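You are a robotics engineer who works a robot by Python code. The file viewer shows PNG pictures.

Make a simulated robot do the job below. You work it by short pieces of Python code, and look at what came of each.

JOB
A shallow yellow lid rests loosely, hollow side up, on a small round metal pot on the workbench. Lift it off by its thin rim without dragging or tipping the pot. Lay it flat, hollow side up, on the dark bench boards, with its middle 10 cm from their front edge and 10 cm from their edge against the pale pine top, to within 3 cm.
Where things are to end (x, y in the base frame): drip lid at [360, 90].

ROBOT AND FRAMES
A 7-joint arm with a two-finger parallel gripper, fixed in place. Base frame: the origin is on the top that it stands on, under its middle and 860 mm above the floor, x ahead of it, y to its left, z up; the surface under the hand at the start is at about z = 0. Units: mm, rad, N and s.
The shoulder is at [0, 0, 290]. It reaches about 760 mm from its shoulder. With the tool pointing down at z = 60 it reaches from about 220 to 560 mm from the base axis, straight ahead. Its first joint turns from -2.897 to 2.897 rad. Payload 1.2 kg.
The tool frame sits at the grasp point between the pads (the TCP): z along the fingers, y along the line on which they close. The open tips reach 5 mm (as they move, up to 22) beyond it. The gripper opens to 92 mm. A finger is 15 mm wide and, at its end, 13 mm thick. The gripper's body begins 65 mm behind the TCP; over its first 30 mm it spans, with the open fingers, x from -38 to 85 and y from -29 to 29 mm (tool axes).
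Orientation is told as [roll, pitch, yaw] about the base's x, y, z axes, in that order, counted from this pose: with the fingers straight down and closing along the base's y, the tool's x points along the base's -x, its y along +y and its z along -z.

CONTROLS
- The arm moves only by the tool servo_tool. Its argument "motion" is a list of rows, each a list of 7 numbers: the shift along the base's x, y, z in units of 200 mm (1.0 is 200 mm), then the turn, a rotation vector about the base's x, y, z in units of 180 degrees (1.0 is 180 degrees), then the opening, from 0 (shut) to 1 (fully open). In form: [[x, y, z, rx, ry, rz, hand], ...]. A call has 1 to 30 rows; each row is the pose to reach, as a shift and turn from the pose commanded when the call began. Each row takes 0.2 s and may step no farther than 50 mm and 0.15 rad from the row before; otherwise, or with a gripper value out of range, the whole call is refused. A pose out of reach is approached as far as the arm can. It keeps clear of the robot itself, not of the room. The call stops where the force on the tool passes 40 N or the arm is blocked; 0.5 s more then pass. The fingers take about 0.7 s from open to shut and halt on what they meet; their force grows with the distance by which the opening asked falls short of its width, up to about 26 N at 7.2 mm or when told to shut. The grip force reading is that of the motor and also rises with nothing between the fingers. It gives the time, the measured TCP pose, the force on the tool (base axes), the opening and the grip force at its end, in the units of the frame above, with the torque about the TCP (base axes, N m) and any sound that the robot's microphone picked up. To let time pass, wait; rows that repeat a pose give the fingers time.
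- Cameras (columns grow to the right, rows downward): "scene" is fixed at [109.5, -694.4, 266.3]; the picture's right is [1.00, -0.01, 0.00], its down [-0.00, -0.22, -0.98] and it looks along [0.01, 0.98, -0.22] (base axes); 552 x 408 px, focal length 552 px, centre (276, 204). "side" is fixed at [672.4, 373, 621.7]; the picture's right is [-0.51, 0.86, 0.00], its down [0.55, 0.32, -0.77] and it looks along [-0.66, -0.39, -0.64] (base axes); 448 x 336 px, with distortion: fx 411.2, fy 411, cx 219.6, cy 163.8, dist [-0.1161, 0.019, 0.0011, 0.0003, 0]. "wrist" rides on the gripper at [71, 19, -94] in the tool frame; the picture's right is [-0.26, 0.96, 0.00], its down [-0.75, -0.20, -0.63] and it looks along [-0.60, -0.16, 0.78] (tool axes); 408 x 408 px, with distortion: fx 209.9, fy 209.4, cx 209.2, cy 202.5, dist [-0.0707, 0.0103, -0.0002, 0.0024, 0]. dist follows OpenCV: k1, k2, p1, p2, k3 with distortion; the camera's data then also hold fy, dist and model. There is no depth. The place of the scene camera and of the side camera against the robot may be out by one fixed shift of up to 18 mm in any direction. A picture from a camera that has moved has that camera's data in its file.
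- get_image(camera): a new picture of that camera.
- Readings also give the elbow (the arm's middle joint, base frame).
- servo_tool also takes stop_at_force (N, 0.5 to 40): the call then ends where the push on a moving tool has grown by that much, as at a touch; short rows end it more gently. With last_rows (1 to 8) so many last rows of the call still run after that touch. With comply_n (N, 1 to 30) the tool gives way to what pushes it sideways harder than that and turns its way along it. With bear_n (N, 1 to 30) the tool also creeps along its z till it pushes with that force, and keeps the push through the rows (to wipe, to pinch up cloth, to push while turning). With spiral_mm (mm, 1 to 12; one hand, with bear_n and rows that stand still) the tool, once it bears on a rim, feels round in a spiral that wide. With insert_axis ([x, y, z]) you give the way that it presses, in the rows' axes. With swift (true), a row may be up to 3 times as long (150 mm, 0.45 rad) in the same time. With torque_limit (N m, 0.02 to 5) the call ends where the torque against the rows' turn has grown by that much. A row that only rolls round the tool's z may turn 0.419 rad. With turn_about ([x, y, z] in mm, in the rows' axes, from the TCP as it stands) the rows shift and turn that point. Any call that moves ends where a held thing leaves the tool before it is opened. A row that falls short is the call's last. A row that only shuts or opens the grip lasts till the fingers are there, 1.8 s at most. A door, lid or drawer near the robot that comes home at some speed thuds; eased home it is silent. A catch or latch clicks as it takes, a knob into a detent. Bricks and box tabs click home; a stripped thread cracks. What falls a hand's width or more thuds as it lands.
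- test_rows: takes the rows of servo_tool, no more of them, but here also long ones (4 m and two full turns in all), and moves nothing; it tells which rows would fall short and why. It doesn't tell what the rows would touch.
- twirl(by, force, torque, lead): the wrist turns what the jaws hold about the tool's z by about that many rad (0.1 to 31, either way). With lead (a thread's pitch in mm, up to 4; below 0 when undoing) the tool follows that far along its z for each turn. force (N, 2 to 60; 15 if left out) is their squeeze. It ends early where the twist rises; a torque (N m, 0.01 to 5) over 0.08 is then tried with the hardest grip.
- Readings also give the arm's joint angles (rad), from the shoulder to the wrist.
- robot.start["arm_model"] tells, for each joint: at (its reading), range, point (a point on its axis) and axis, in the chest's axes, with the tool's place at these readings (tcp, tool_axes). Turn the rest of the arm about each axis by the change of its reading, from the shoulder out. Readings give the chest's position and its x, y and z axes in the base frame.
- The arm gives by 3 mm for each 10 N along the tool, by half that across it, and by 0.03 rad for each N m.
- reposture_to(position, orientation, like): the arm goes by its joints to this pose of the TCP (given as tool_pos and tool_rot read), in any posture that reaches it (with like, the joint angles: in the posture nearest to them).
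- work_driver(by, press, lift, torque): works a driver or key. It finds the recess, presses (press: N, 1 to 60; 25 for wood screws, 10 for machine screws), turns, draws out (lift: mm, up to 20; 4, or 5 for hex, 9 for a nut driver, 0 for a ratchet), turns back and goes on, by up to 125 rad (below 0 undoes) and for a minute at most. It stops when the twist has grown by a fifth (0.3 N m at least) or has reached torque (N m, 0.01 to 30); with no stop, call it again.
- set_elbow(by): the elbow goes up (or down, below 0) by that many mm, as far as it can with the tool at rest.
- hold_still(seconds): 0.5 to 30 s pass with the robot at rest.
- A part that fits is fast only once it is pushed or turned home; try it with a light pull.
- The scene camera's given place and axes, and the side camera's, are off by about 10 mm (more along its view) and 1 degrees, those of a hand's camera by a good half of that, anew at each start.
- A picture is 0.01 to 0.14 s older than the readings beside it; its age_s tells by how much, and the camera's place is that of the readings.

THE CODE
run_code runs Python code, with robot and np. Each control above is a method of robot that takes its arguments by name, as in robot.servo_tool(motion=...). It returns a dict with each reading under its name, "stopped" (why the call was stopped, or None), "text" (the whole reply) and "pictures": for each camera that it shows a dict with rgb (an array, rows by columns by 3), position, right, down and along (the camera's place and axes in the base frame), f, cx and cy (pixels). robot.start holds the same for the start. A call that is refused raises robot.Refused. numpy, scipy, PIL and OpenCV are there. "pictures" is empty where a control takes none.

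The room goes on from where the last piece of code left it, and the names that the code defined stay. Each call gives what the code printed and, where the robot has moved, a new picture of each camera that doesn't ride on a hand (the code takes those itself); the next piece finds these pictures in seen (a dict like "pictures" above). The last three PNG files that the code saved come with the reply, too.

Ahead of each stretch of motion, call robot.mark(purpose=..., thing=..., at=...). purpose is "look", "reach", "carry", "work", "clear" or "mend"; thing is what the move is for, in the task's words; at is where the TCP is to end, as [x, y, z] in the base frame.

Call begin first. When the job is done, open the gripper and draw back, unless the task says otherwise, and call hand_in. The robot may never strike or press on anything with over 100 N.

Request:
begin()

```text
The code runs in /workdir/runs/start0.
time: 0.0
tool_pos: [344.2, 203.5, 289.0]
tool_rot: [0.0, 0.0, 0.001]
ft_force: [-0.1, -0.3, 0.1]
ft_torque: [0.01, -0.04, 0.0]
gripper_width: 92.4
finger_force: 0.1
joint angles: [-0.515, 0.38, 0.028, 1.538, 0.03, 1.223, 0.513]
elbow: [116.1, 65.7, 548.1]
chest position: [-0.8, 0.3, 289.3]
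chest axes: [[1.0, -0.0002, 0.0], [0.0002, 1.0, 0.0], [0.0, 0.0, 1.0]]
at 0 s; pictures: scene, side
```

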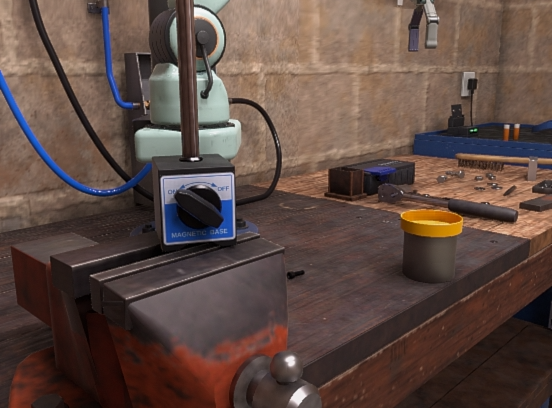

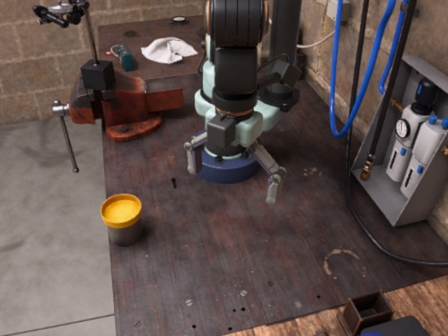

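```python
from PIL import Image
import cv2
print(robot.start.keys())
P={}
for c in ['scene','side','wrist']:
    r=robot.get_image(camera=c)
    p=r['pictures'][c]; P[c]=p
    print(c,{k:v for k,v in p.items() if k!='rgb'})
    im=Image.fromarray(p['rgb']); im.resize((im.width*3,im.height*3),Image.LANCZOS).save(c+'0.png')
print(robot.start['arm_model'])
```

```text
dict_keys(['stopped', 'text', 'time', 'tool_pos', 'tool_rot', 'ft_force', 'ft_torque', 'gripper_width', 'finger_force', 'joint angles', 'elbow', 'chest position', 'chest axes', 'pictures', 'arm_model'])
scene {'position': array([ 109.5, -694.4,  266.3]), 'right': array([ 1.    , -0.0063,  0.    ]), 'down': array([-0.0014, -0.2172, -0.9761]), 'along': array([ 0.0062,  0.9761, -0.2172]), 'f': 552.3, 'cx': 276.0, 'cy': 204.0, 'age_s': 0.028}
side {'position': array([672.4, 373. , 621.7]), 'right': array([-0.5064,  0.8623,  0.    ]), 'down': array([ 0.5502,  0.3231, -0.77  ]), 'along': array([-0.6639, -0.3899, -0.6381]), 'f': 411.2, 'cx': 219.6, 'cy': 163.8, 'fy': 411.0, 'dist': array([-0.1161,  0.019 ,  0.0011,  0.0003,  0.    ]), 'model': 'radial', 'age_s': 0.032}
wrist {'position': array([271.7, 222.5, 384.1]), 'right': array([ 2.629e-01,  9.648e-01, -2.000e-04]), 'down': array([ 0.7533, -0.2051,  0.6249]), 'along': array([ 0.6029, -0.1645, -0.7807]), 'f': 209.9, 'cx': 209.2, 'cy': 202.5, 'fy': 209.4, 'dist': array([-0.0707,  0.0103, -0.0002,  0.0024,  0.    ]), 'model': 'radial', 'age_s': 0.046}
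{'at': [-0.51522, 0.37961, 0.02775, 1.53764, 0.03019, 1.22417, 0.51278], 'range': [[-2.86234, 2.86234], [-1.46608, 2.05949], [-2.56563, 2.56563], [0.03491, 2.56563], [-1.46608, 1.46608], [-2.00713, 2.00713], [-3.00197, 3.00197]], 'point': [[0.0, 0.0, -100.0], [0.0, 0.0, 0.0], [28.1, 15.9, 80.8], [117.3, 67.4, 258.3], [300.0, 177.7, 213.2], [344.2, 202.6, 194.8], [344.3, 202.6, 124.8]], 'axis': [[0.0, 0.0, -1.0], [-0.4928, 0.8701, 0.0], [0.3225, 0.1826, 0.9288], [-0.515, 0.8571, 0.0103], [-0.296, -0.1666, -0.9406], [-0.4905, 0.8714, 0.0], [0.0, 0.0001, -1.0]], 'slides': [False, False, False, False, False, False, False], 'tcp': [344.3, 202.6, -1.2], 'tool_axes': [[-1.0, 0.0001, 0.0], [0.0001, 1.0, 0.0001], [0.0, 0.0001, -1.0]]}
at 0 s; pictures: scene0.png, side0.png, wrist0.png
```

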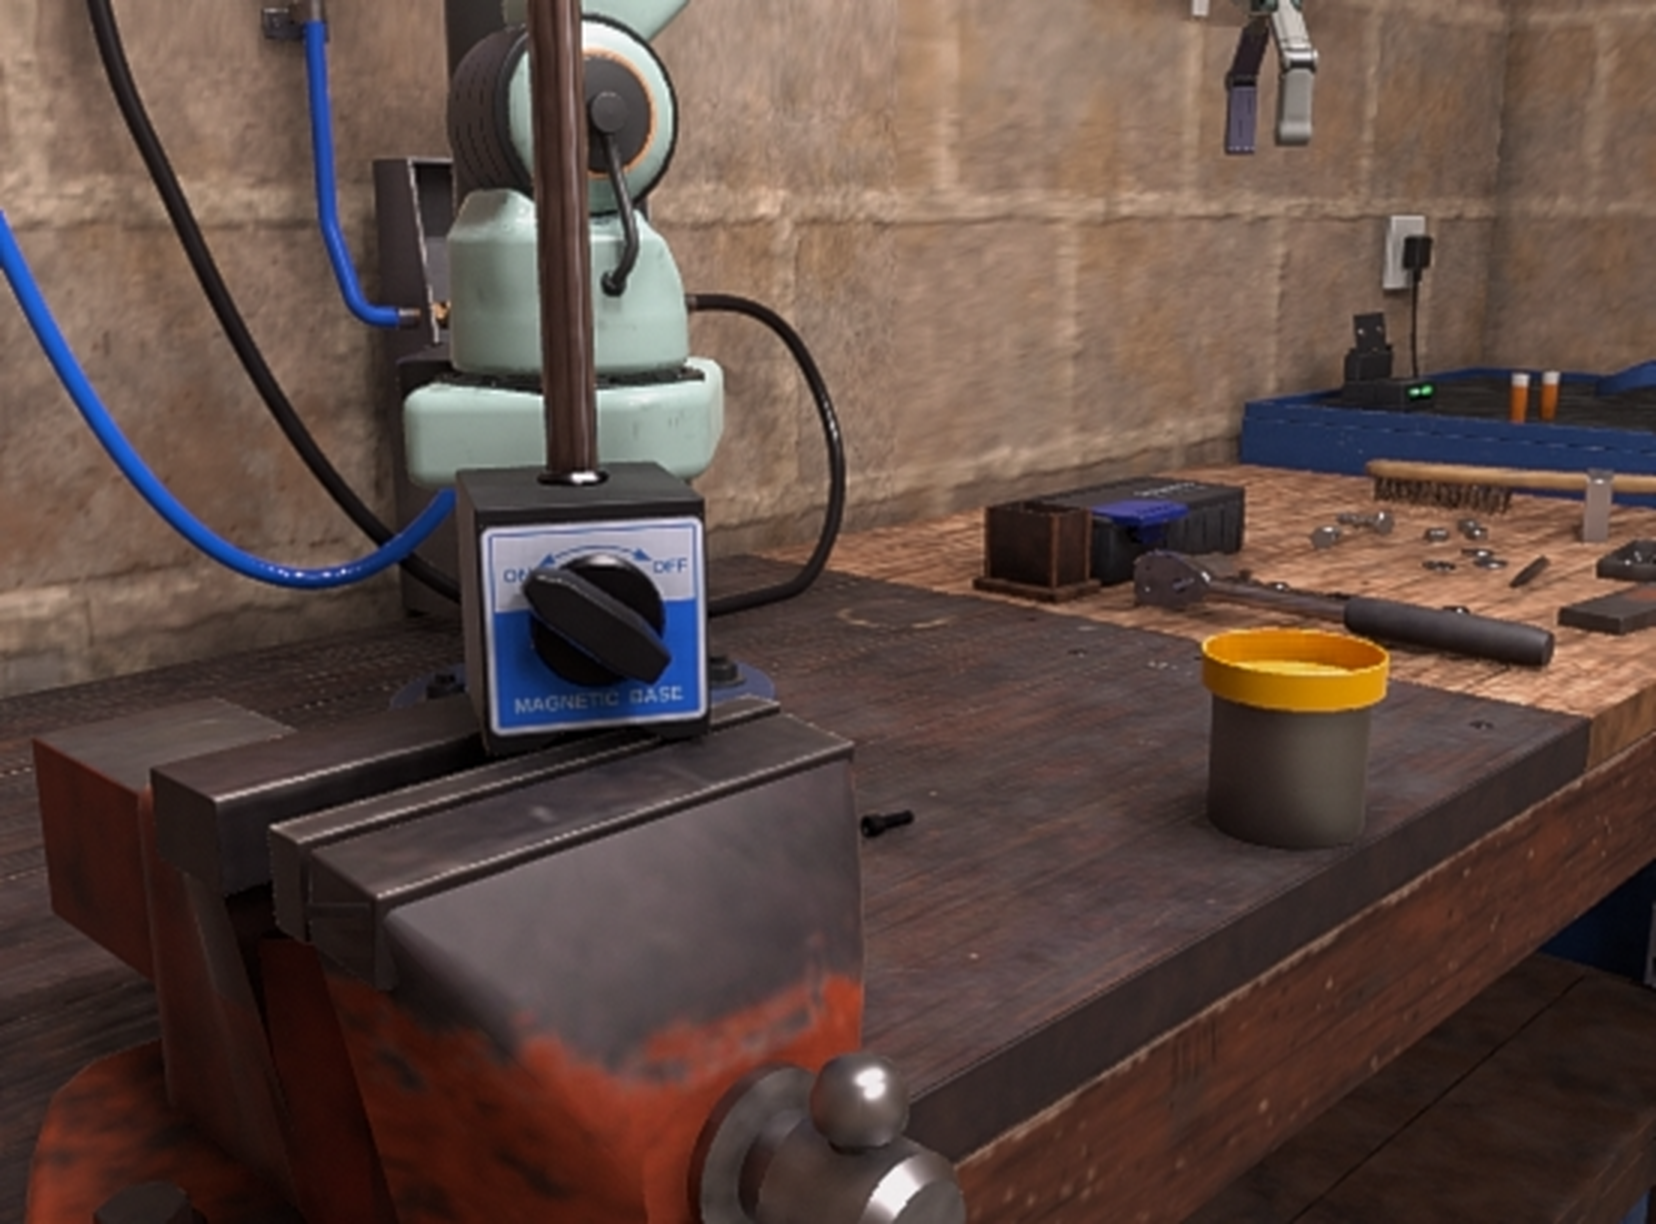

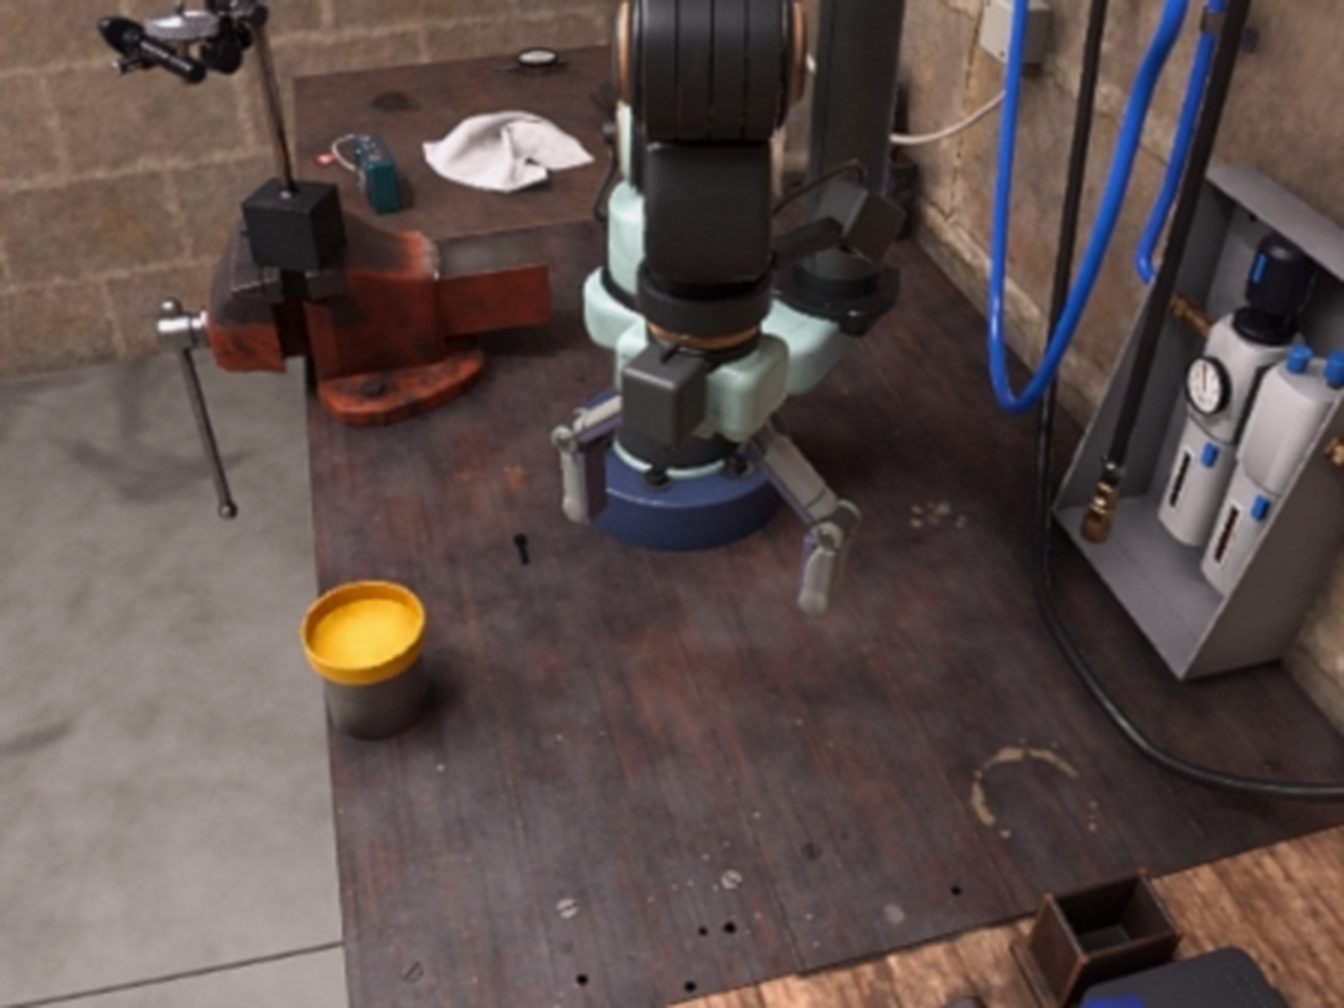

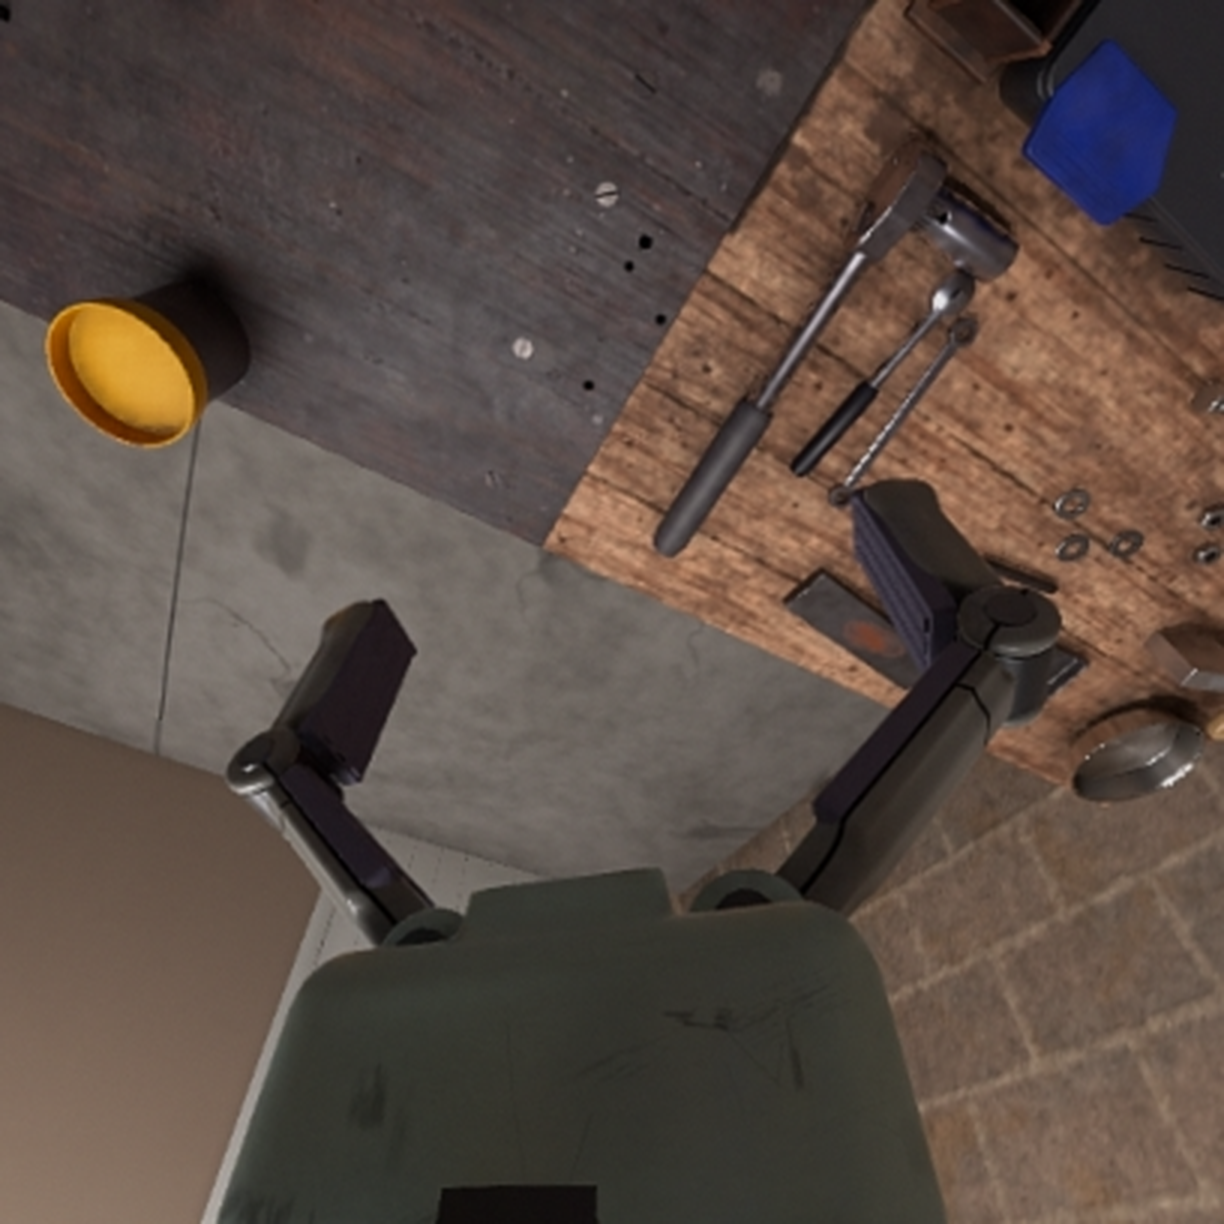

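```python
def Kof(p): return np.array([[p['f'],0,p['cx']],[0,p.get('fy',p['f']),p['cy']],[0,0,1.]])
def Dof(p): return np.array(p.get('dist',np.zeros(5)),float)
def Rof(p): return np.array([p['right'],p['down'],p['along']],float)
def ray(p,uv):
    uv=np.array(uv,float).reshape(-1,1,2)
    n=cv2.undistortPointsIter(uv,Kof(p),Dof(p),None,None,(3,100,1e-9)).reshape(-1,2)
    d=np.c_[n,np.ones(len(n))]@Rof(p)
    return d/np.linalg.norm(d,axis=1)[:,None]
def onz(p,uv,z=0):
    d=ray(p,uv); t=(z-p['position'][2])/d[:,2]
    return p['position']+d*t[:,None]
def proj(p,X):
    X=np.array(X,float).reshape(-1,3)
    c=(X-p['position'])@Rof(p).T
    uv,_=cv2.projectPoints(c,np.zeros(3),np.zeros(3),Kof(p),Dof(p))
    return uv.reshape(-1,2)
def tri(obs):
    A=np.zeros((3,3));b=np.zeros(3)
    for p,uv in obs:
        d=ray(p,uv)[0];M=np.eye(3)-np.outer(d,d);A+=M;b+=M@p['position']
    X=np.linalg.solve(A,b)
    return X,[np.round(proj(p,X)[0]-np.array(uv),1) for p,uv in obs]
np.set_printoptions(precision=2,suppress=True)
s=lambda *a: np.array(a)/3
print('lid',tri([(P['scene'],s(1296,653)),(P['side'],s(364,627)),(P['wrist'],s(122,373))]))
print('lid sw',tri([(P['scene'],s(1296,653)),(P['wrist'],s(122,373))]))
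print('lid ss',tri([(P['scene'],s(1296,653)),(P['side'],s(364,627))]))
print('corner',onz(P['wrist'],s(543,547)),onz(P['scene'],s(1590,717)))
print('front wrist',onz(P['wrist'],[s(0,300),s(230,405),s(400,482),s(543,547)]))
print('pine wrist',onz(P['wrist'],[s(872,5),s(735,230),s(640,380)]))
print('front side',onz(P['side'],[s(345,1000),s(330,760),s(310,460)]))
print('pine side',onz(P['side'],[s(650,1005),s(800,973),s(1340,826)]))
print('screws',onz(P['wrist'],[s(523,348),s(607,194),s(493,479),s(588,385)]),onz(P['side'],[s(567,908),s(731,880),s(412,971),s(582,980)]))
def crop(p,box,k,name):
    im=Image.fromarray(p['rgb']).crop(box); im=im.resize((im.width*k,im.height*k),Image.BICUBIC); im.save(name)
crop(P['scene'],(385,195,485,295),10,'a.png');crop(P['side'],(85,180,165,260),12,'b.png');crop(P['wrist'],(5,75,95,165),11,'c.png')
```

```text
lid (array([306.17, -37.05,  94.43]), [array([0.3, 6.4]), array([ 5.4, -5.4]), array([3.6, 8.6])])
lid sw (array([300.15, -31.65,  99.81]), [array([-5.5,  1.1]), array([1.5, 4.9])])
lid ss (array([314.93, -32.89,  98.07]), [array([6.6, 2.7]), array([ 3.7, -3. ])])
corner [[497.66  97.03   0.  ]] [[554.2  221.18   0.  ]]
front wrist [[ 241.02 -160.43    0.  ]
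 [ 340.54  -60.98    0.  ]
 [ 421.53   20.56    0.  ]
 [ 497.66   97.03    0.  ]]
pine wrist [[254.38 342.75   0.  ]
 [332.25 265.33   0.  ]
 [398.37 195.59   0.  ]]
front side [[ 479.98   64.49    0.  ]
 [ 360.31  -51.41    0.  ]
 [ 135.9  -275.07    0.  ]]
pine side [[397.58 206.12   0.  ]
 [340.54 267.09   0.  ]
 [ 91.26 517.86   0.  ]]
screws [[361.1  133.48   0.  ]
 [297.98 203.71   0.  ]
 [436.87  83.05   0.  ]
 [392.9  164.07   0.  ]] [[370.83 135.55   0.  ]
 [307.49 206.97   0.  ]
 [447.39  84.63   0.  ]
 [403.81 167.03   0.  ]]
at 0 s; pictures: a.png, b.png, c.png
```

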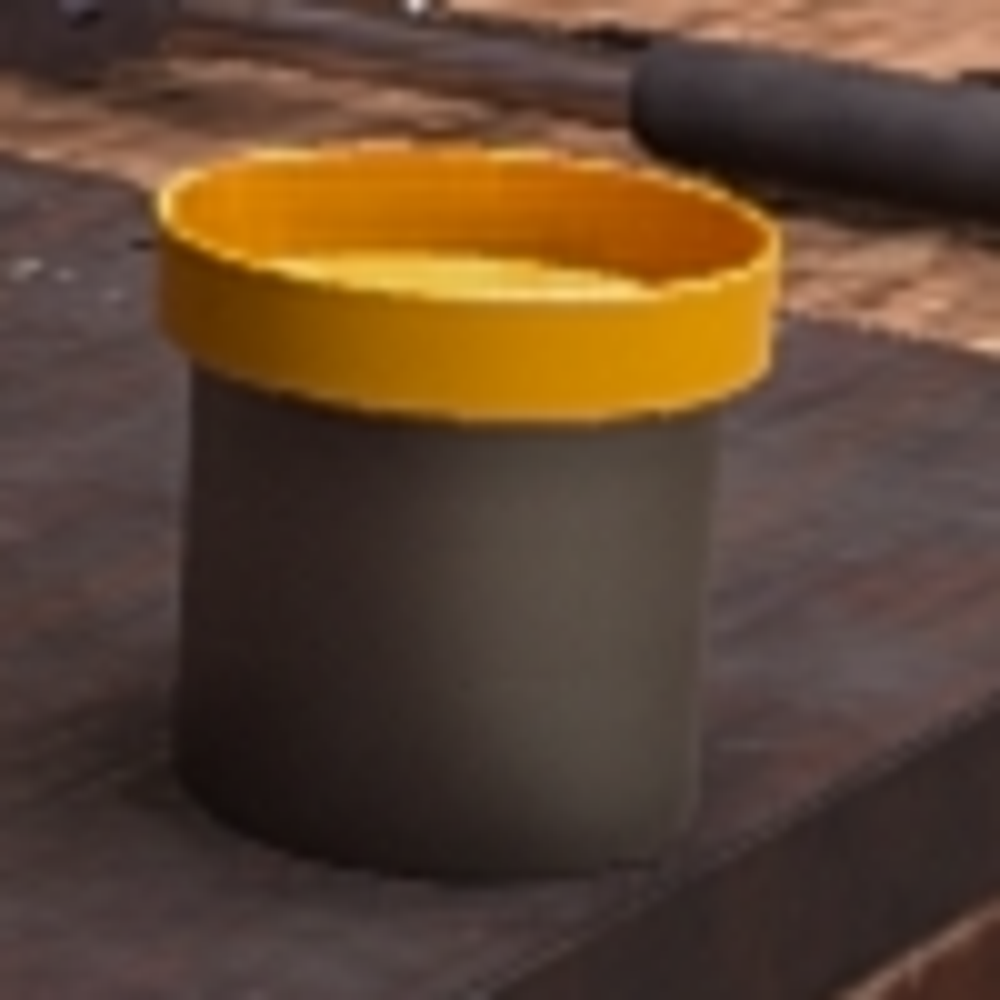

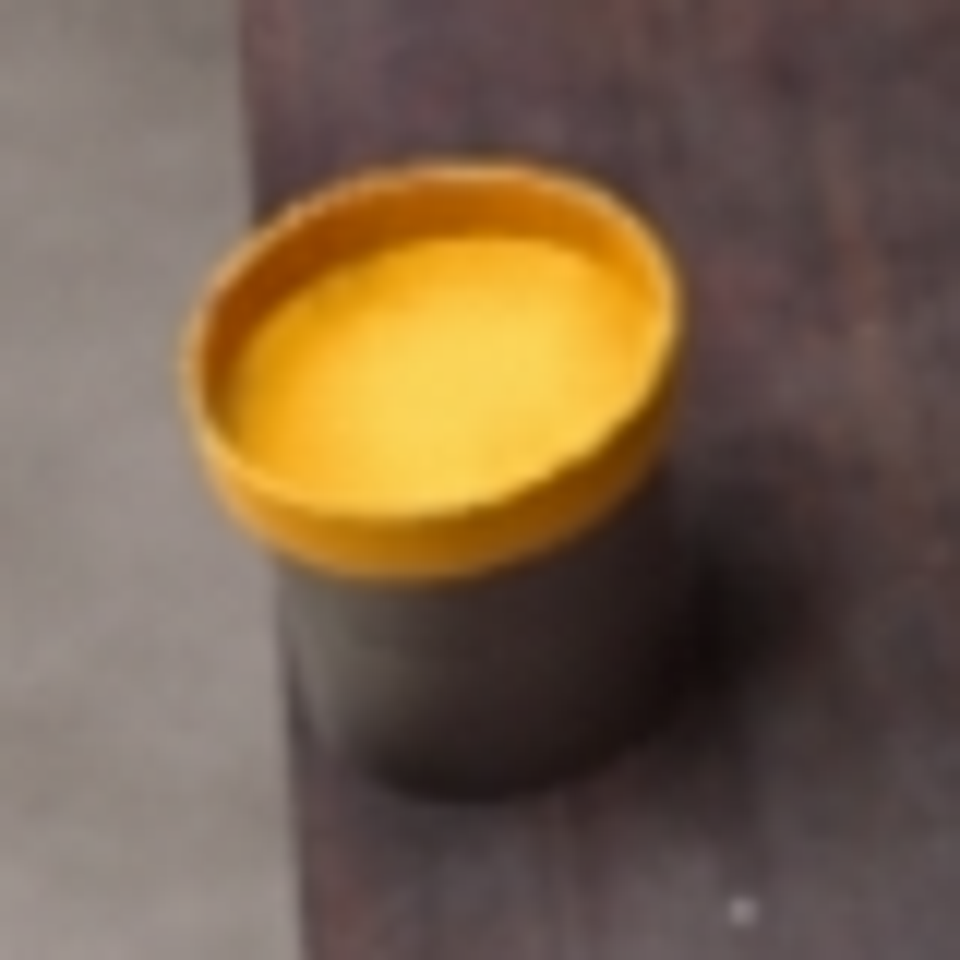

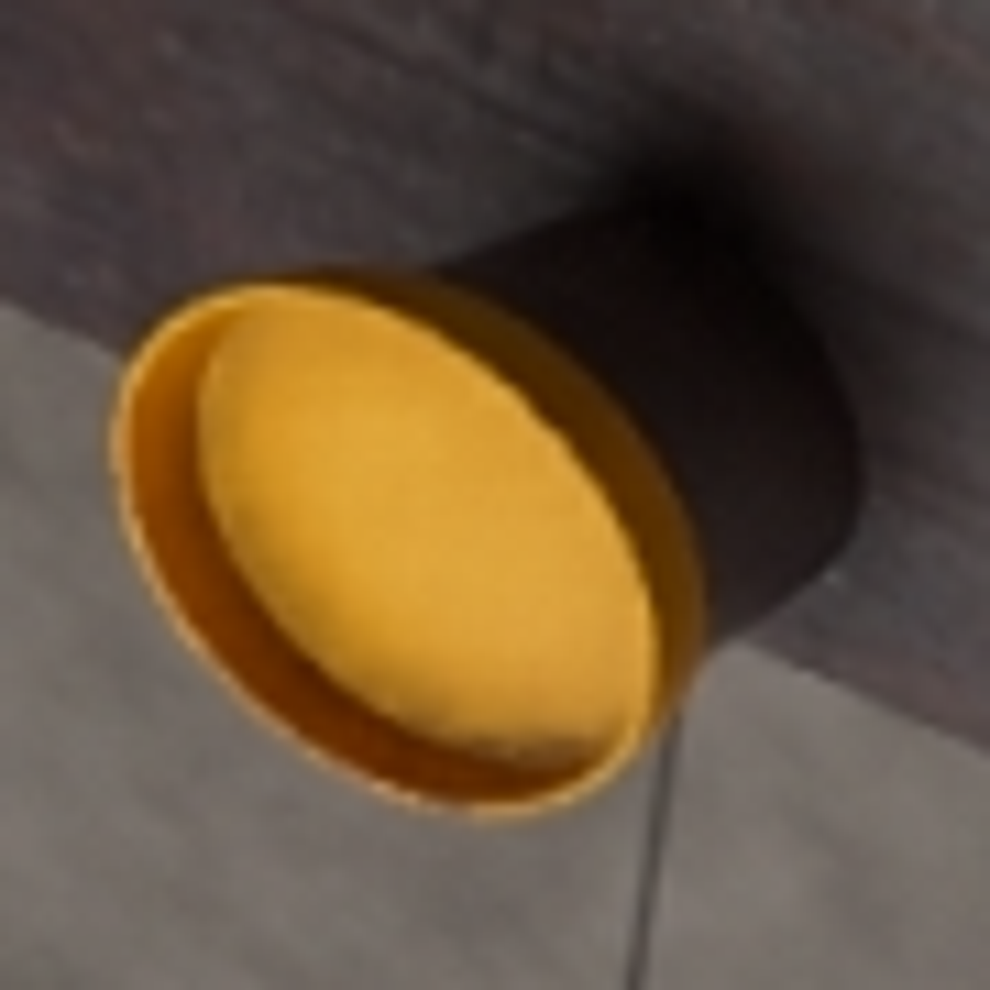

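```python
crop(P['scene'],(390,0,460,70),14,'a.png');crop(P['side'],(175,115,295,215),10,'b.png');crop(P['scene'],(330,190,552,270),7,'c.png')
print('lid side/wrist',tri([(P['side'],s(364,627)),(P['wrist'],s(122,373))]))
```

```text
lid side/wrist (array([296.99, -65.76,  57.3 ]), [array([-0.1, -0.1]), array([ 0.2, -0.1])])
at 0 s; pictures: a.png, b.png, c.png
```

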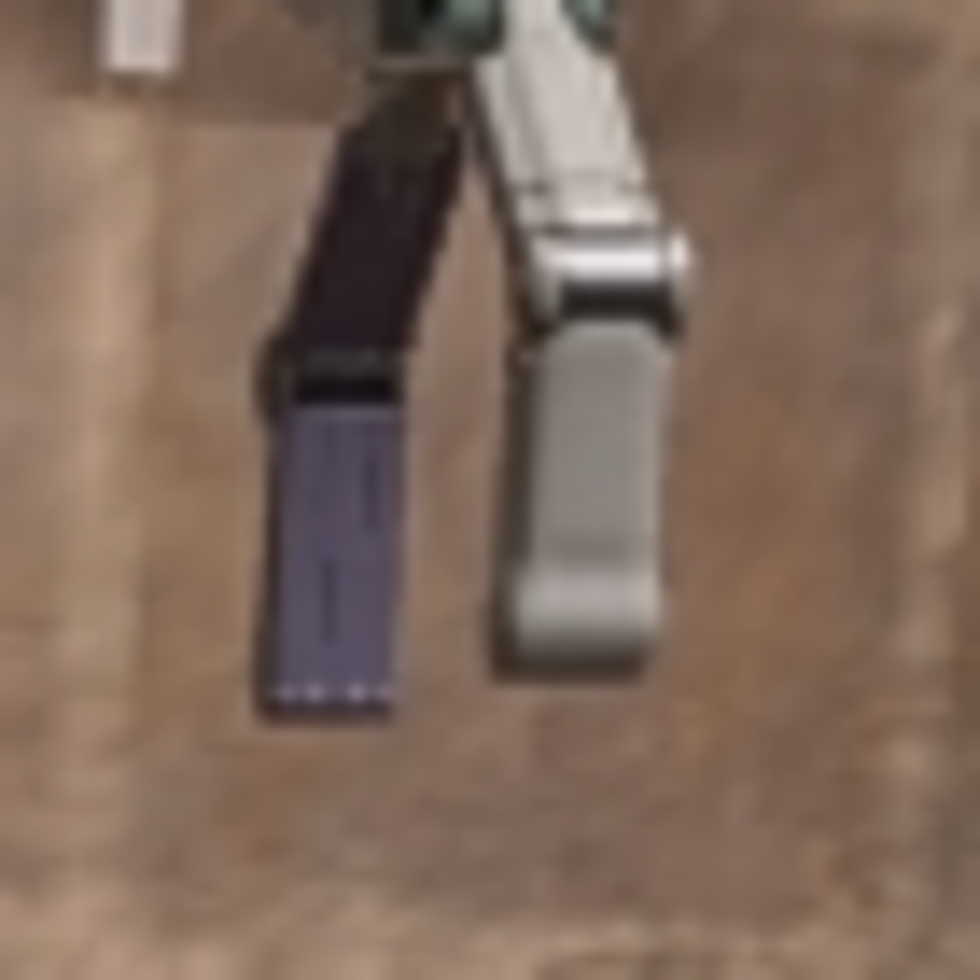

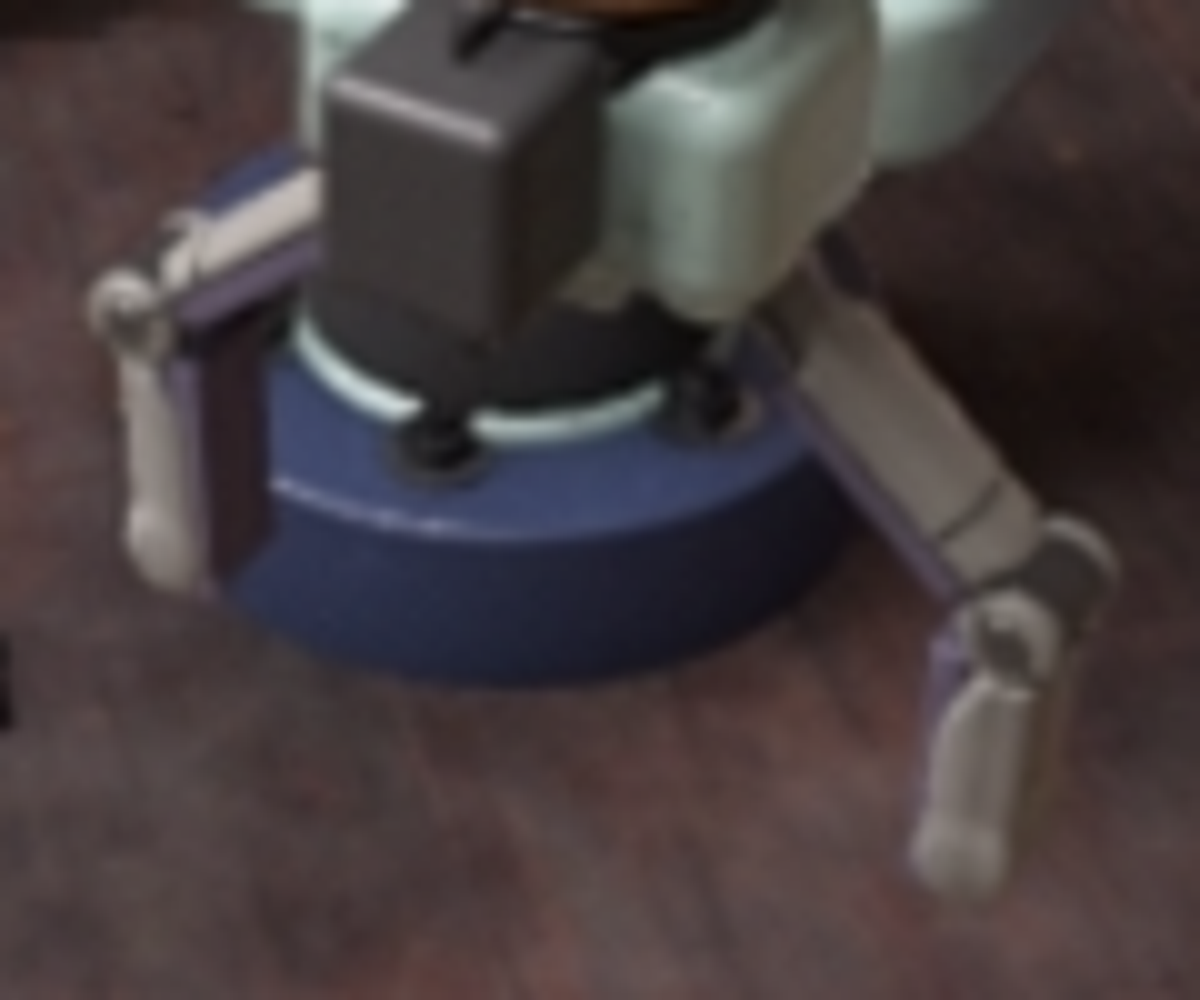

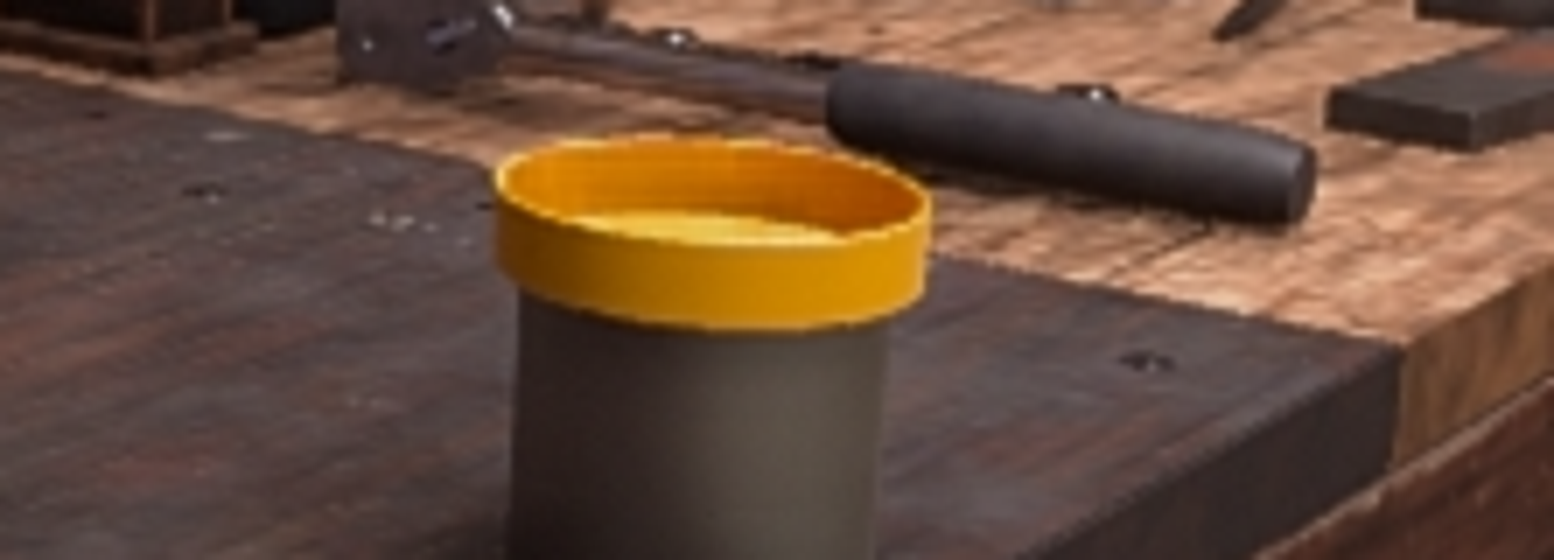

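```python
from scipy.optimize import least_squares
from scipy.spatial.transform import Rotation as Rot
R0=np.diag([-1.,1,-1])
def toolR(rot): return Rot.from_euler('xyz',rot).as_matrix()@R0
def adj(p,v):
    q=dict(p);R=Rof(p)
    q['position']=p['position']+v[:3]@R
    R2=Rot.from_rotvec(v[3:6]*np.pi/180).as_matrix()@R
    q['right'],q['down'],q['along']=R2
    return q
def cr(x0,y0,k,pts): return np.array(pts,float).reshape(-1,2)/k+[x0,y0]
T0=np.array(robot.start['tool_pos'])
known=[('scene',T0+[0,46.2,-5],cr(390,0,14,[328,722])),('scene',T0+[0,-46.2,-5],cr(390,0,14,[567,682])),
('side',T0+[7.5,-46.2,-5],cr(175,115,10,[215,598])),('side',T0+[-7.5,-46.2,-5],cr(175,115,10,[273,540])),('side',T0+[7.5,46.2,-5],cr(175,115,10,[908,872])),
('wrist',T0+[-7.5,-46.2,-5],s(383,599)),('wrist',T0+[7.5,-46.2,-5],s(416,651)),('wrist',T0+[-7.5,46.2,-5],s(853,492)),('wrist',T0+[7.5,46.2,-5],s(856,556))]
for c,X,uv in known: print(c,proj(P[c],X)[0],np.ravel(uv))
marks=[{'wrist':s(523,348),'side':s(567,908)},{'wrist':s(607,194),'side':s(731,880),'scene':cr(330,190,7,[392,218])},
{'wrist':s(493,479),'side':s(412,971),'scene':cr(330,190,7,[1145,360])},{'wrist':s(588,385),'side':s(582,980)},
{'wrist':s(769,82),'side':s(894,913),'scene':cr(330,190,7,[228,135])},{'wrist':s(645,242),'side':s(729,927)},{'wrist':s(660,319),'side':s(690,986)},
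{'wrist':s(333,205),'side':s(440,767)},{'wrist':s(543,547),'scene':cr(330,190,7,[1402,347])}]
rim={'scene':cr(385,195,10,[160,208,200,172,300,151,420,146,560,157,690,188,772,245,720,278,600,298,470,299,330,283,220,255]),
'side':cr(85,180,12,[190,375,225,285,320,202,450,168,570,182,650,235,672,310,635,405,540,478,400,515,280,495,210,440]),
'wrist':cr(5,75,11,[120,450,150,345,260,288,400,318,530,410,625,540,655,660,620,765,490,812,350,780,220,670,150,565])}
potb={'scene':cr(385,195,10,[178,790,230,833,330,866,460,879,580,869,660,843]),'side':cr(85,180,12,[365,765,460,800,560,783,640,735]),'wrist':cr(5,75,11,[850,530,862,460,835,370,790,300])}
def circ_res(p,uv,c,R):
    X=onz(p,uv,c[2]);d=X[:,:2]-c[:2];a=np.arctan2(d[:,1],d[:,0])
    f=lambda a:proj(p,np.c_[c[0]+R*np.cos(a),c[1]+R*np.sin(a),np.full(len(a),c[2])])
    q=f(a);t=f(a+1e-3)-q;t/=np.linalg.norm(t,axis=1)[:,None]
    e=uv-q
    return e[:,0]*t[:,1]-e[:,1]*t[:,0]
def res(v):
    C={c:adj(P[c],v[6*i:6*i+6]) for i,c in enumerate(['scene','side','wrist'])}
    r=[v[0:3]/14,v[3:6]/.8,v[6:9]/14,v[9:12]/.8,v[12:15]/4,v[15:18]/.5]
    for c,X,uv in known: r.append((proj(C[c],X)[0]-np.ravel(uv))/1.2)
    lid=v[18:21]
    for c in rim: r.append(circ_res(C[c],rim[c],lid,v[21])/.7); r.append(circ_res(C[c],potb[c],np.r_[v[22:24],0],v[24])/1.2)
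    r.append((v[22:24]-lid[:2])/2)
    for i,m in enumerate(marks):
        for c in m: r.append((proj(C[c],np.r_[v[25+2*i:27+2*i],0])[0]-np.ravel(m[c]))/.5)
    return np.concatenate(r)
v0=np.r_[np.zeros(18),300,-50,75,37,300,-50,32,np.concatenate([onz(P['wrist'],m['wrist'])[0,:2] for m in marks])]
S=least_squares(res,v0);v=S.x;sd=np.sqrt(np.diag(np.linalg.inv(S.jac.T@S.jac)))
print(S.cost,len(S.fun));print(v[:18].reshape(3,6));print(v[18:25],sd[18:25]);print(v[25:].reshape(-1,2))
```

```text
scene [413.45  70.2 ] [413.43  51.57]
scene [428.8   69.02] [430.5   48.71]
side [200.67 174.93] [196.5 174.8]
side [207.01 168.23] [202.3 169. ]
side [267.89 201.45] [265.8 202.2]
wrist [135.   202.15] [127.67 199.67]
wrist [145.72 219.28] [138.67 217.  ]
wrist [289.09 167.3 ] [284.33 164.  ]
wrist [289.99 189.1 ] [285.33 185.33]
1520.5170885274658 130
[[ -2.17 -54.09   3.65   4.44   0.42  -3.06]
 [-43.    20.4   10.35  -2.11  -5.14   0.11]
 [ -0.08   5.63  -0.49  -1.8   -1.57   0.58]]
[297.19 -27.81  92.15  34.63 291.95 -33.01  25.75] [1.49 1.89 0.7  0.26 1.95 2.41 1.33]
[[353.44 145.  ]
 [291.01 215.63]
 [428.2   95.84]
 [386.14 174.94]
 [264.6  304.81]
 [318.64 228.34]
 [360.64 226.43]
 [273.93  47.5 ]
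 [491.11 110.48]]
at 0 s; pictures: none, as the robot has not moved
```

```python
S=least_squares(res,v0,loss='soft_l1',x_scale='jac');v=S.x
print(S.cost,S.status);print(v[:18].reshape(3,6));print(v[18:25])
C={c:adj(P[c],v[6*i:6*i+6]) for i,c in enumerate(['scene','side','wrist'])}
for c,X,uv in known: print(c,proj(C[c],X)[0]-np.ravel(uv))
for c in rim: print(c,circ_res(C[c],rim[c],v[18:21],v[21]),circ_res(C[c],potb[c],np.r_[v[22:24],0],v[24]))
for i,m in enumerate(marks): print(i,v[25+2*i:27+2*i],{c:proj(C[c],np.r_[v[25+2*i:27+2*i],0])[0]-np.ravel(m[c]) for c in m})
```

```text
99.99974578437816 2
[[-5.06 19.49 -8.86  0.84 -0.12 -0.14]
 [ 4.52  0.23 14.99  0.01  0.01 -0.06]
 [ 3.38  1.79  2.21 -0.09 -0.1  -0.06]]
[301.56 -48.63  75.26  36.63 301.14 -48.59  30.07]
scene [ 0.67 -0.61]
scene [-0.99 -0.08]
side [-0.05  0.25]
side [ 0.75 -0.86]
side [-0.25  0.18]
wrist [ 0.19 -0.06]
wrist [0.5  0.19]
wrist [-0.43 -0.51]
wrist [-0.11  0.65]
scene [ 0.22  0.22 -0.04 -0.24 -0.29  0.02  0.07  0.24 -0.04 -0.22 -0.24 -0.26] [-0.21 -0.14 -0.09  0.24  0.48 -0.26]
side [ 0.1   0.46 -0.02  0.   -0.15 -0.36 -0.01  0.04  0.07 -0.12 -0.18 -0.11] [0.29 0.23 0.49 0.46]
wrist [ 0.13 -0.06 -0.26  0.04  0.34  0.25  0.08 -0.19 -0.03 -0.6   0.14  0.21] [-0.55 -0.25  0.1  -0.11]
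0 [363.87 137.17] {'wrist': array([-0.06, -0.13]), 'side': array([-0.06,  0.15])}
1 [301.16 207.39] {'wrist': array([ 0.1 , -0.02]), 'side': array([ 0.01, -0.08]), 'scene': array([0.07, 0.3 ])}
2 [439.18  87.12] {'wrist': array([-0.02, -0.21]), 'side': array([0. , 0.2]), 'scene': array([-0.  ,  0.53])}
3 [395.96 167.91] {'wrist': array([0.11, 0.03]), 'side': array([-0.05, -0.1 ])}
4 [275.16 295.98] {'wrist': array([ 0.13, -0.11]), 'side': array([-0.25, -0.01]), 'scene': array([ 0.06, -0.18])}
5 [328.49 220.66] {'wrist': array([-0.05, -0.04]), 'side': array([0.  , 0.07])}
6 [369.88 219.27] {'wrist': array([0.05, 0.01]), 'side': array([-0.02, -0.04])}
7 [304.54  42.71] {'wrist': array([-0.15, 29.65]), 'side': array([17.38, -0.29])}
8 [500.74 100.41] {'wrist': array([-0.15,  0.24]), 'scene': array([-0.09, -0.38])}
at 0 s; pictures: none, as the robot has not moved
```

```python
marks.pop(7)
v0=np.r_[v[:25],np.concatenate([onz(P['wrist'],m['wrist'])[0,:2] for m in marks])]
S=least_squares(res,v0,x_scale='jac');v=S.x;sd=np.sqrt(np.diag(np.linalg.inv(S.jac.T@S.jac)))
print(S.cost,v[:18].reshape(3,6),v[18:25],sd[18:25])
cmd=T0.copy()
goal=np.array([v[18],v[19]+v[21],v[20]+22+22])
def ease(t): return t*t*(3-2*t)
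n=11;rows=[]
for i in range(1,n+1):
    t=i/n;d=goal-cmd
    a=ease(min(1,t*1.08));b=ease(t**1.25)
    rows.append([d[0]*a/200,d[1]*a/200,d[2]*b/200,0,0,0,1+(0.24-1)*ease(min(1,t*1.25))])
print(robot.test_rows(motion=rows)['text'])
robot.mark(purpose='reach',thing='yellow lid',at=goal.tolist())
r1=robot.servo_tool(motion=rows);cmd=goal.copy();print(goal,r1['text'])
def grab(): return {c:robot.get_image(camera=c)['pictures'][c] for c in ['scene','side','wrist']}
P1=grab()
crop(P1['wrist'],(0,0,408,408),3,'a.png');crop(P1['scene'],(375,150,485,290),8,'b.png');crop(P1['side'],(85,150,185,260),10,'c.png')
```

```text
8.33758699366743 [[-5.11 21.07 -9.    0.76 -0.13 -0.08]
 [ 5.58 -0.36 15.    0.06  0.12 -0.05]
 [ 3.43  1.75  2.24 -0.07 -0.08 -0.1 ]] [301.6  -49.06  74.86  36.69 301.19 -49.1   30.45] [1.62 2.16 0.96 0.28 1.85 2.37 1.14]
every row is in reach
[301.6  -12.37 118.86] time: 3.0
tool_pos: [302.0, -14.8, 119.1]
tool_rot: [-0.002, -0.002, 0.003]
ft_force: [-0.2, -0.2, -0.1]
ft_torque: [-0.02, 0.03, 0.0]
gripper_width: 21.0
finger_force: 0.2
joint angles: [-0.145, 0.449, -0.241, 2.222, -0.115, 0.48, -0.023]
elbow: [150.4, 15.3, 538.5]
joints allow a turn about the tool's z of: [2.967, -2.967]
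chest position: [-0.8, 0.3, 289.3]
chest axes: [[1.0, 0.0, 0.0], [0.0, 1.0, 0.0], [0.0, 0.0, 1.0]]
at 3 s; pictures: scene, side, a.png, b.png, c.png
```

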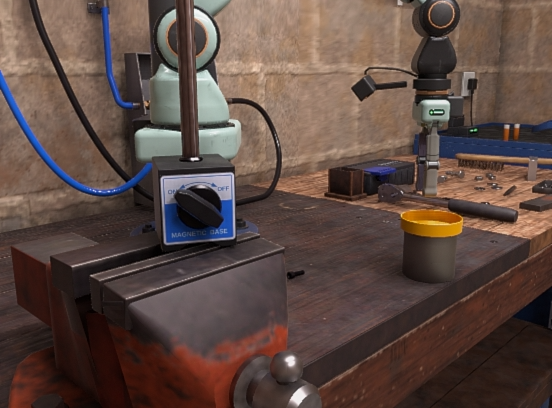

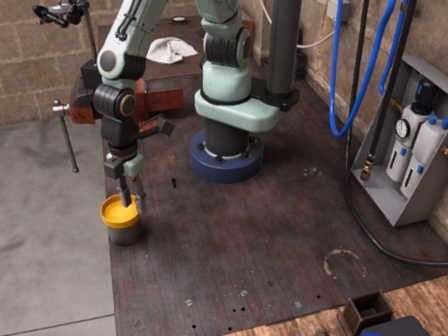

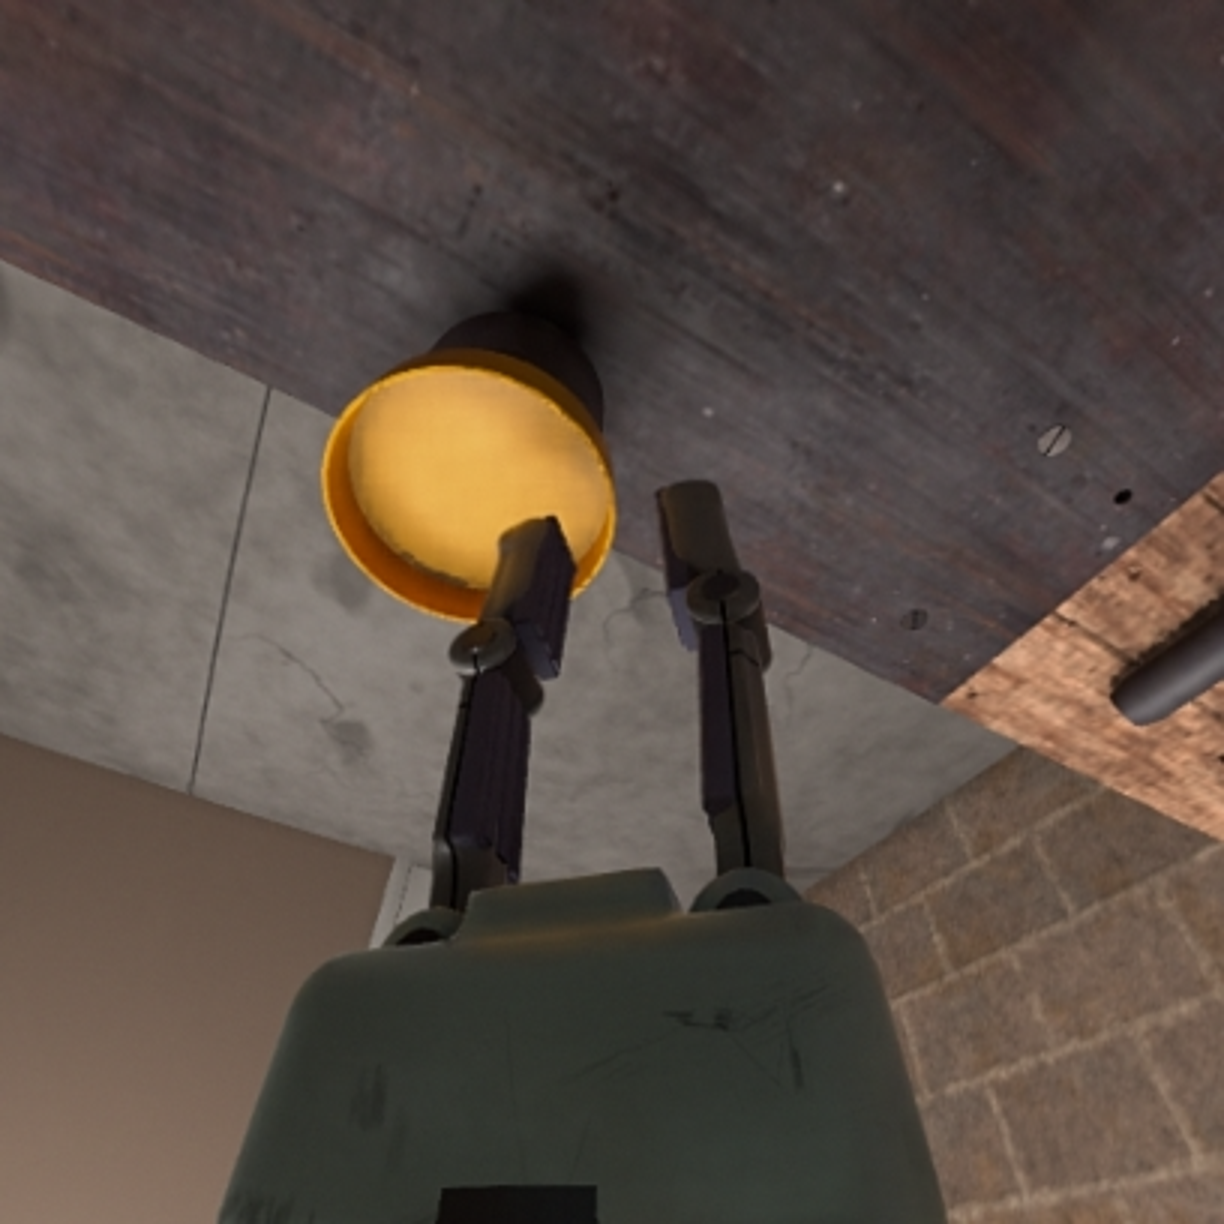

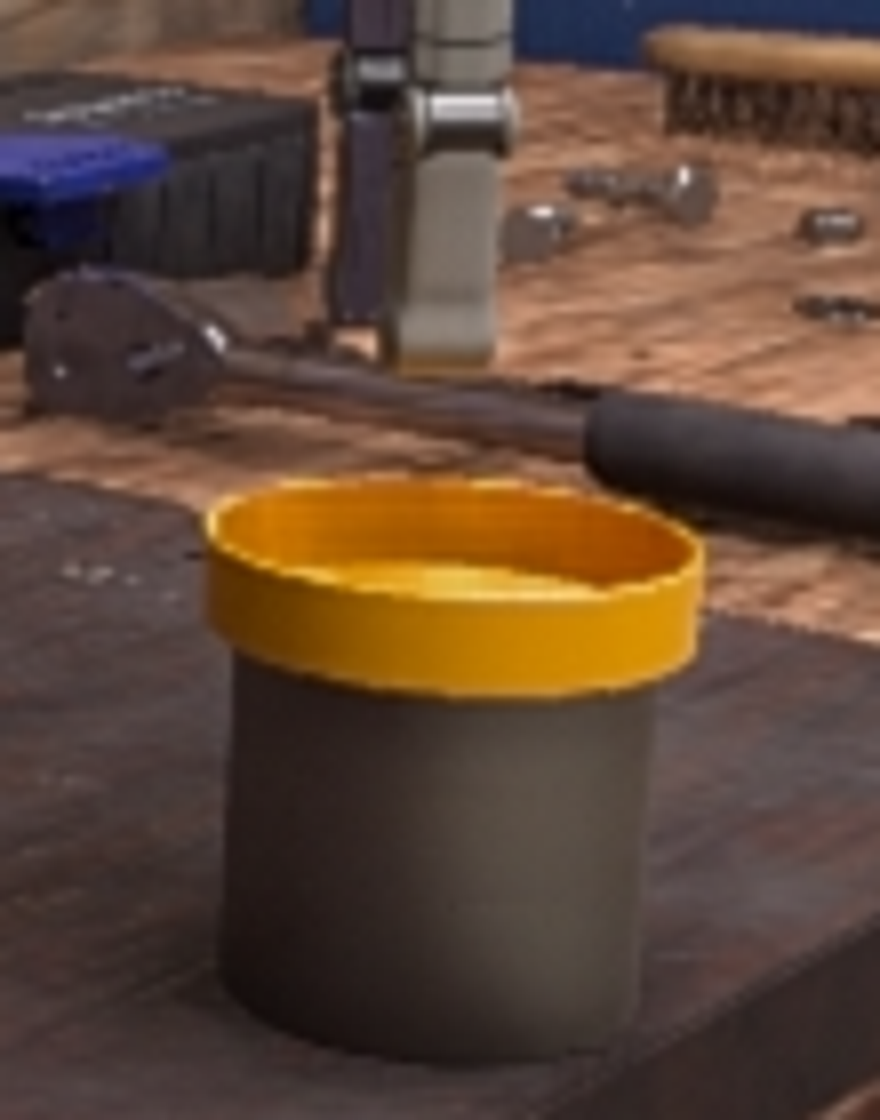

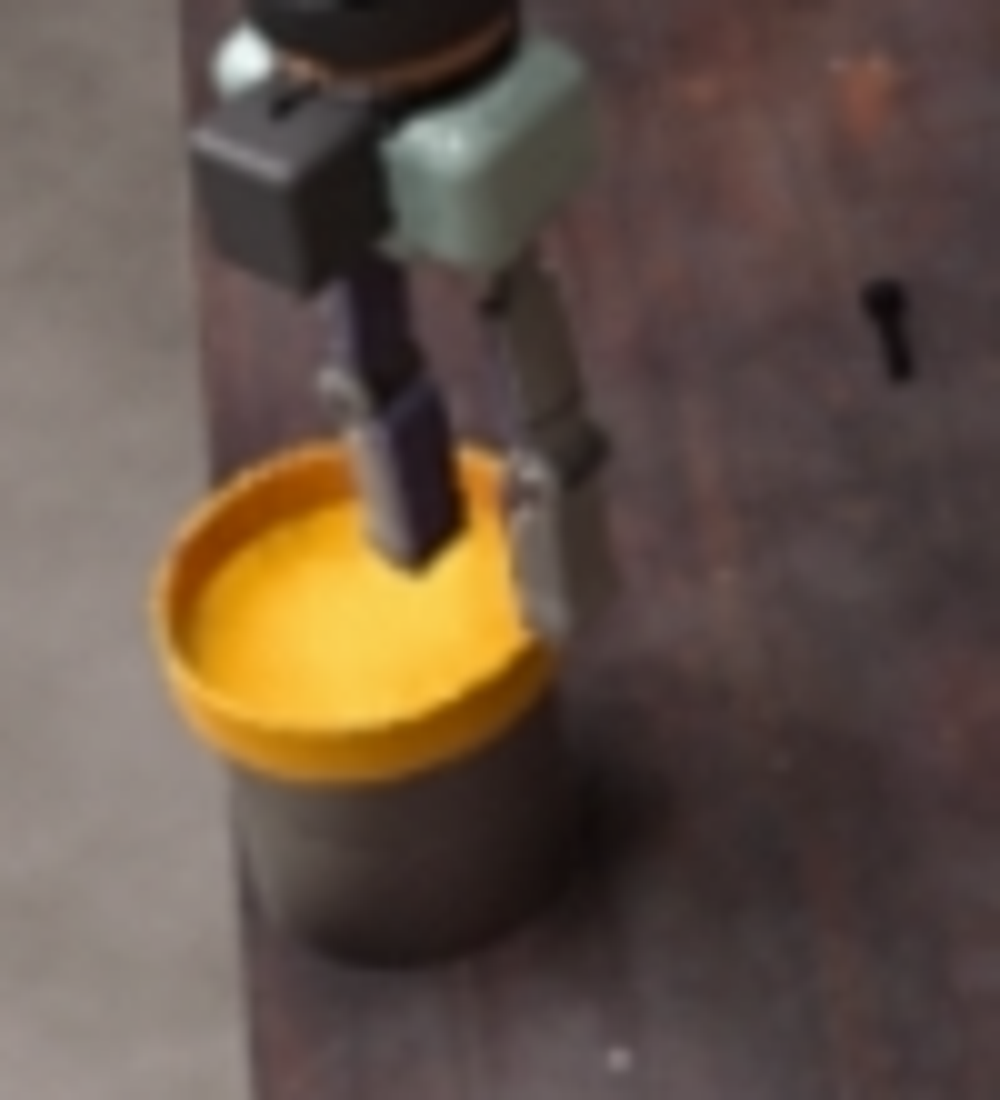

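```python
g=robot.get_image(camera='wrist');print(g['text']);print({k:x for k,x in P1['wrist'].items() if k!='rgb'})
crop(P1['wrist'],(100,95,250,215),9,'a.png');crop(P1['scene'],(405,170,455,230),18,'b.png');crop(P1['side'],(110,180,160,225),20,'c.png')
```

```text
taken
{'position': array([231.2,   6.3, 211.7]), 'right': array([ 0.26,  0.97, -0.  ]), 'down': array([ 0.75, -0.2 ,  0.63]), 'along': array([ 0.6 , -0.16, -0.78]), 'f': 209.9, 'cx': 209.2, 'cy': 202.5, 'fy': 209.4, 'dist': array([-0.07,  0.01, -0.  ,  0.  ,  0.  ]), 'model': 'radial', 'age_s': 0.035}
at 3 s; pictures: a.png, b.png, c.png
```

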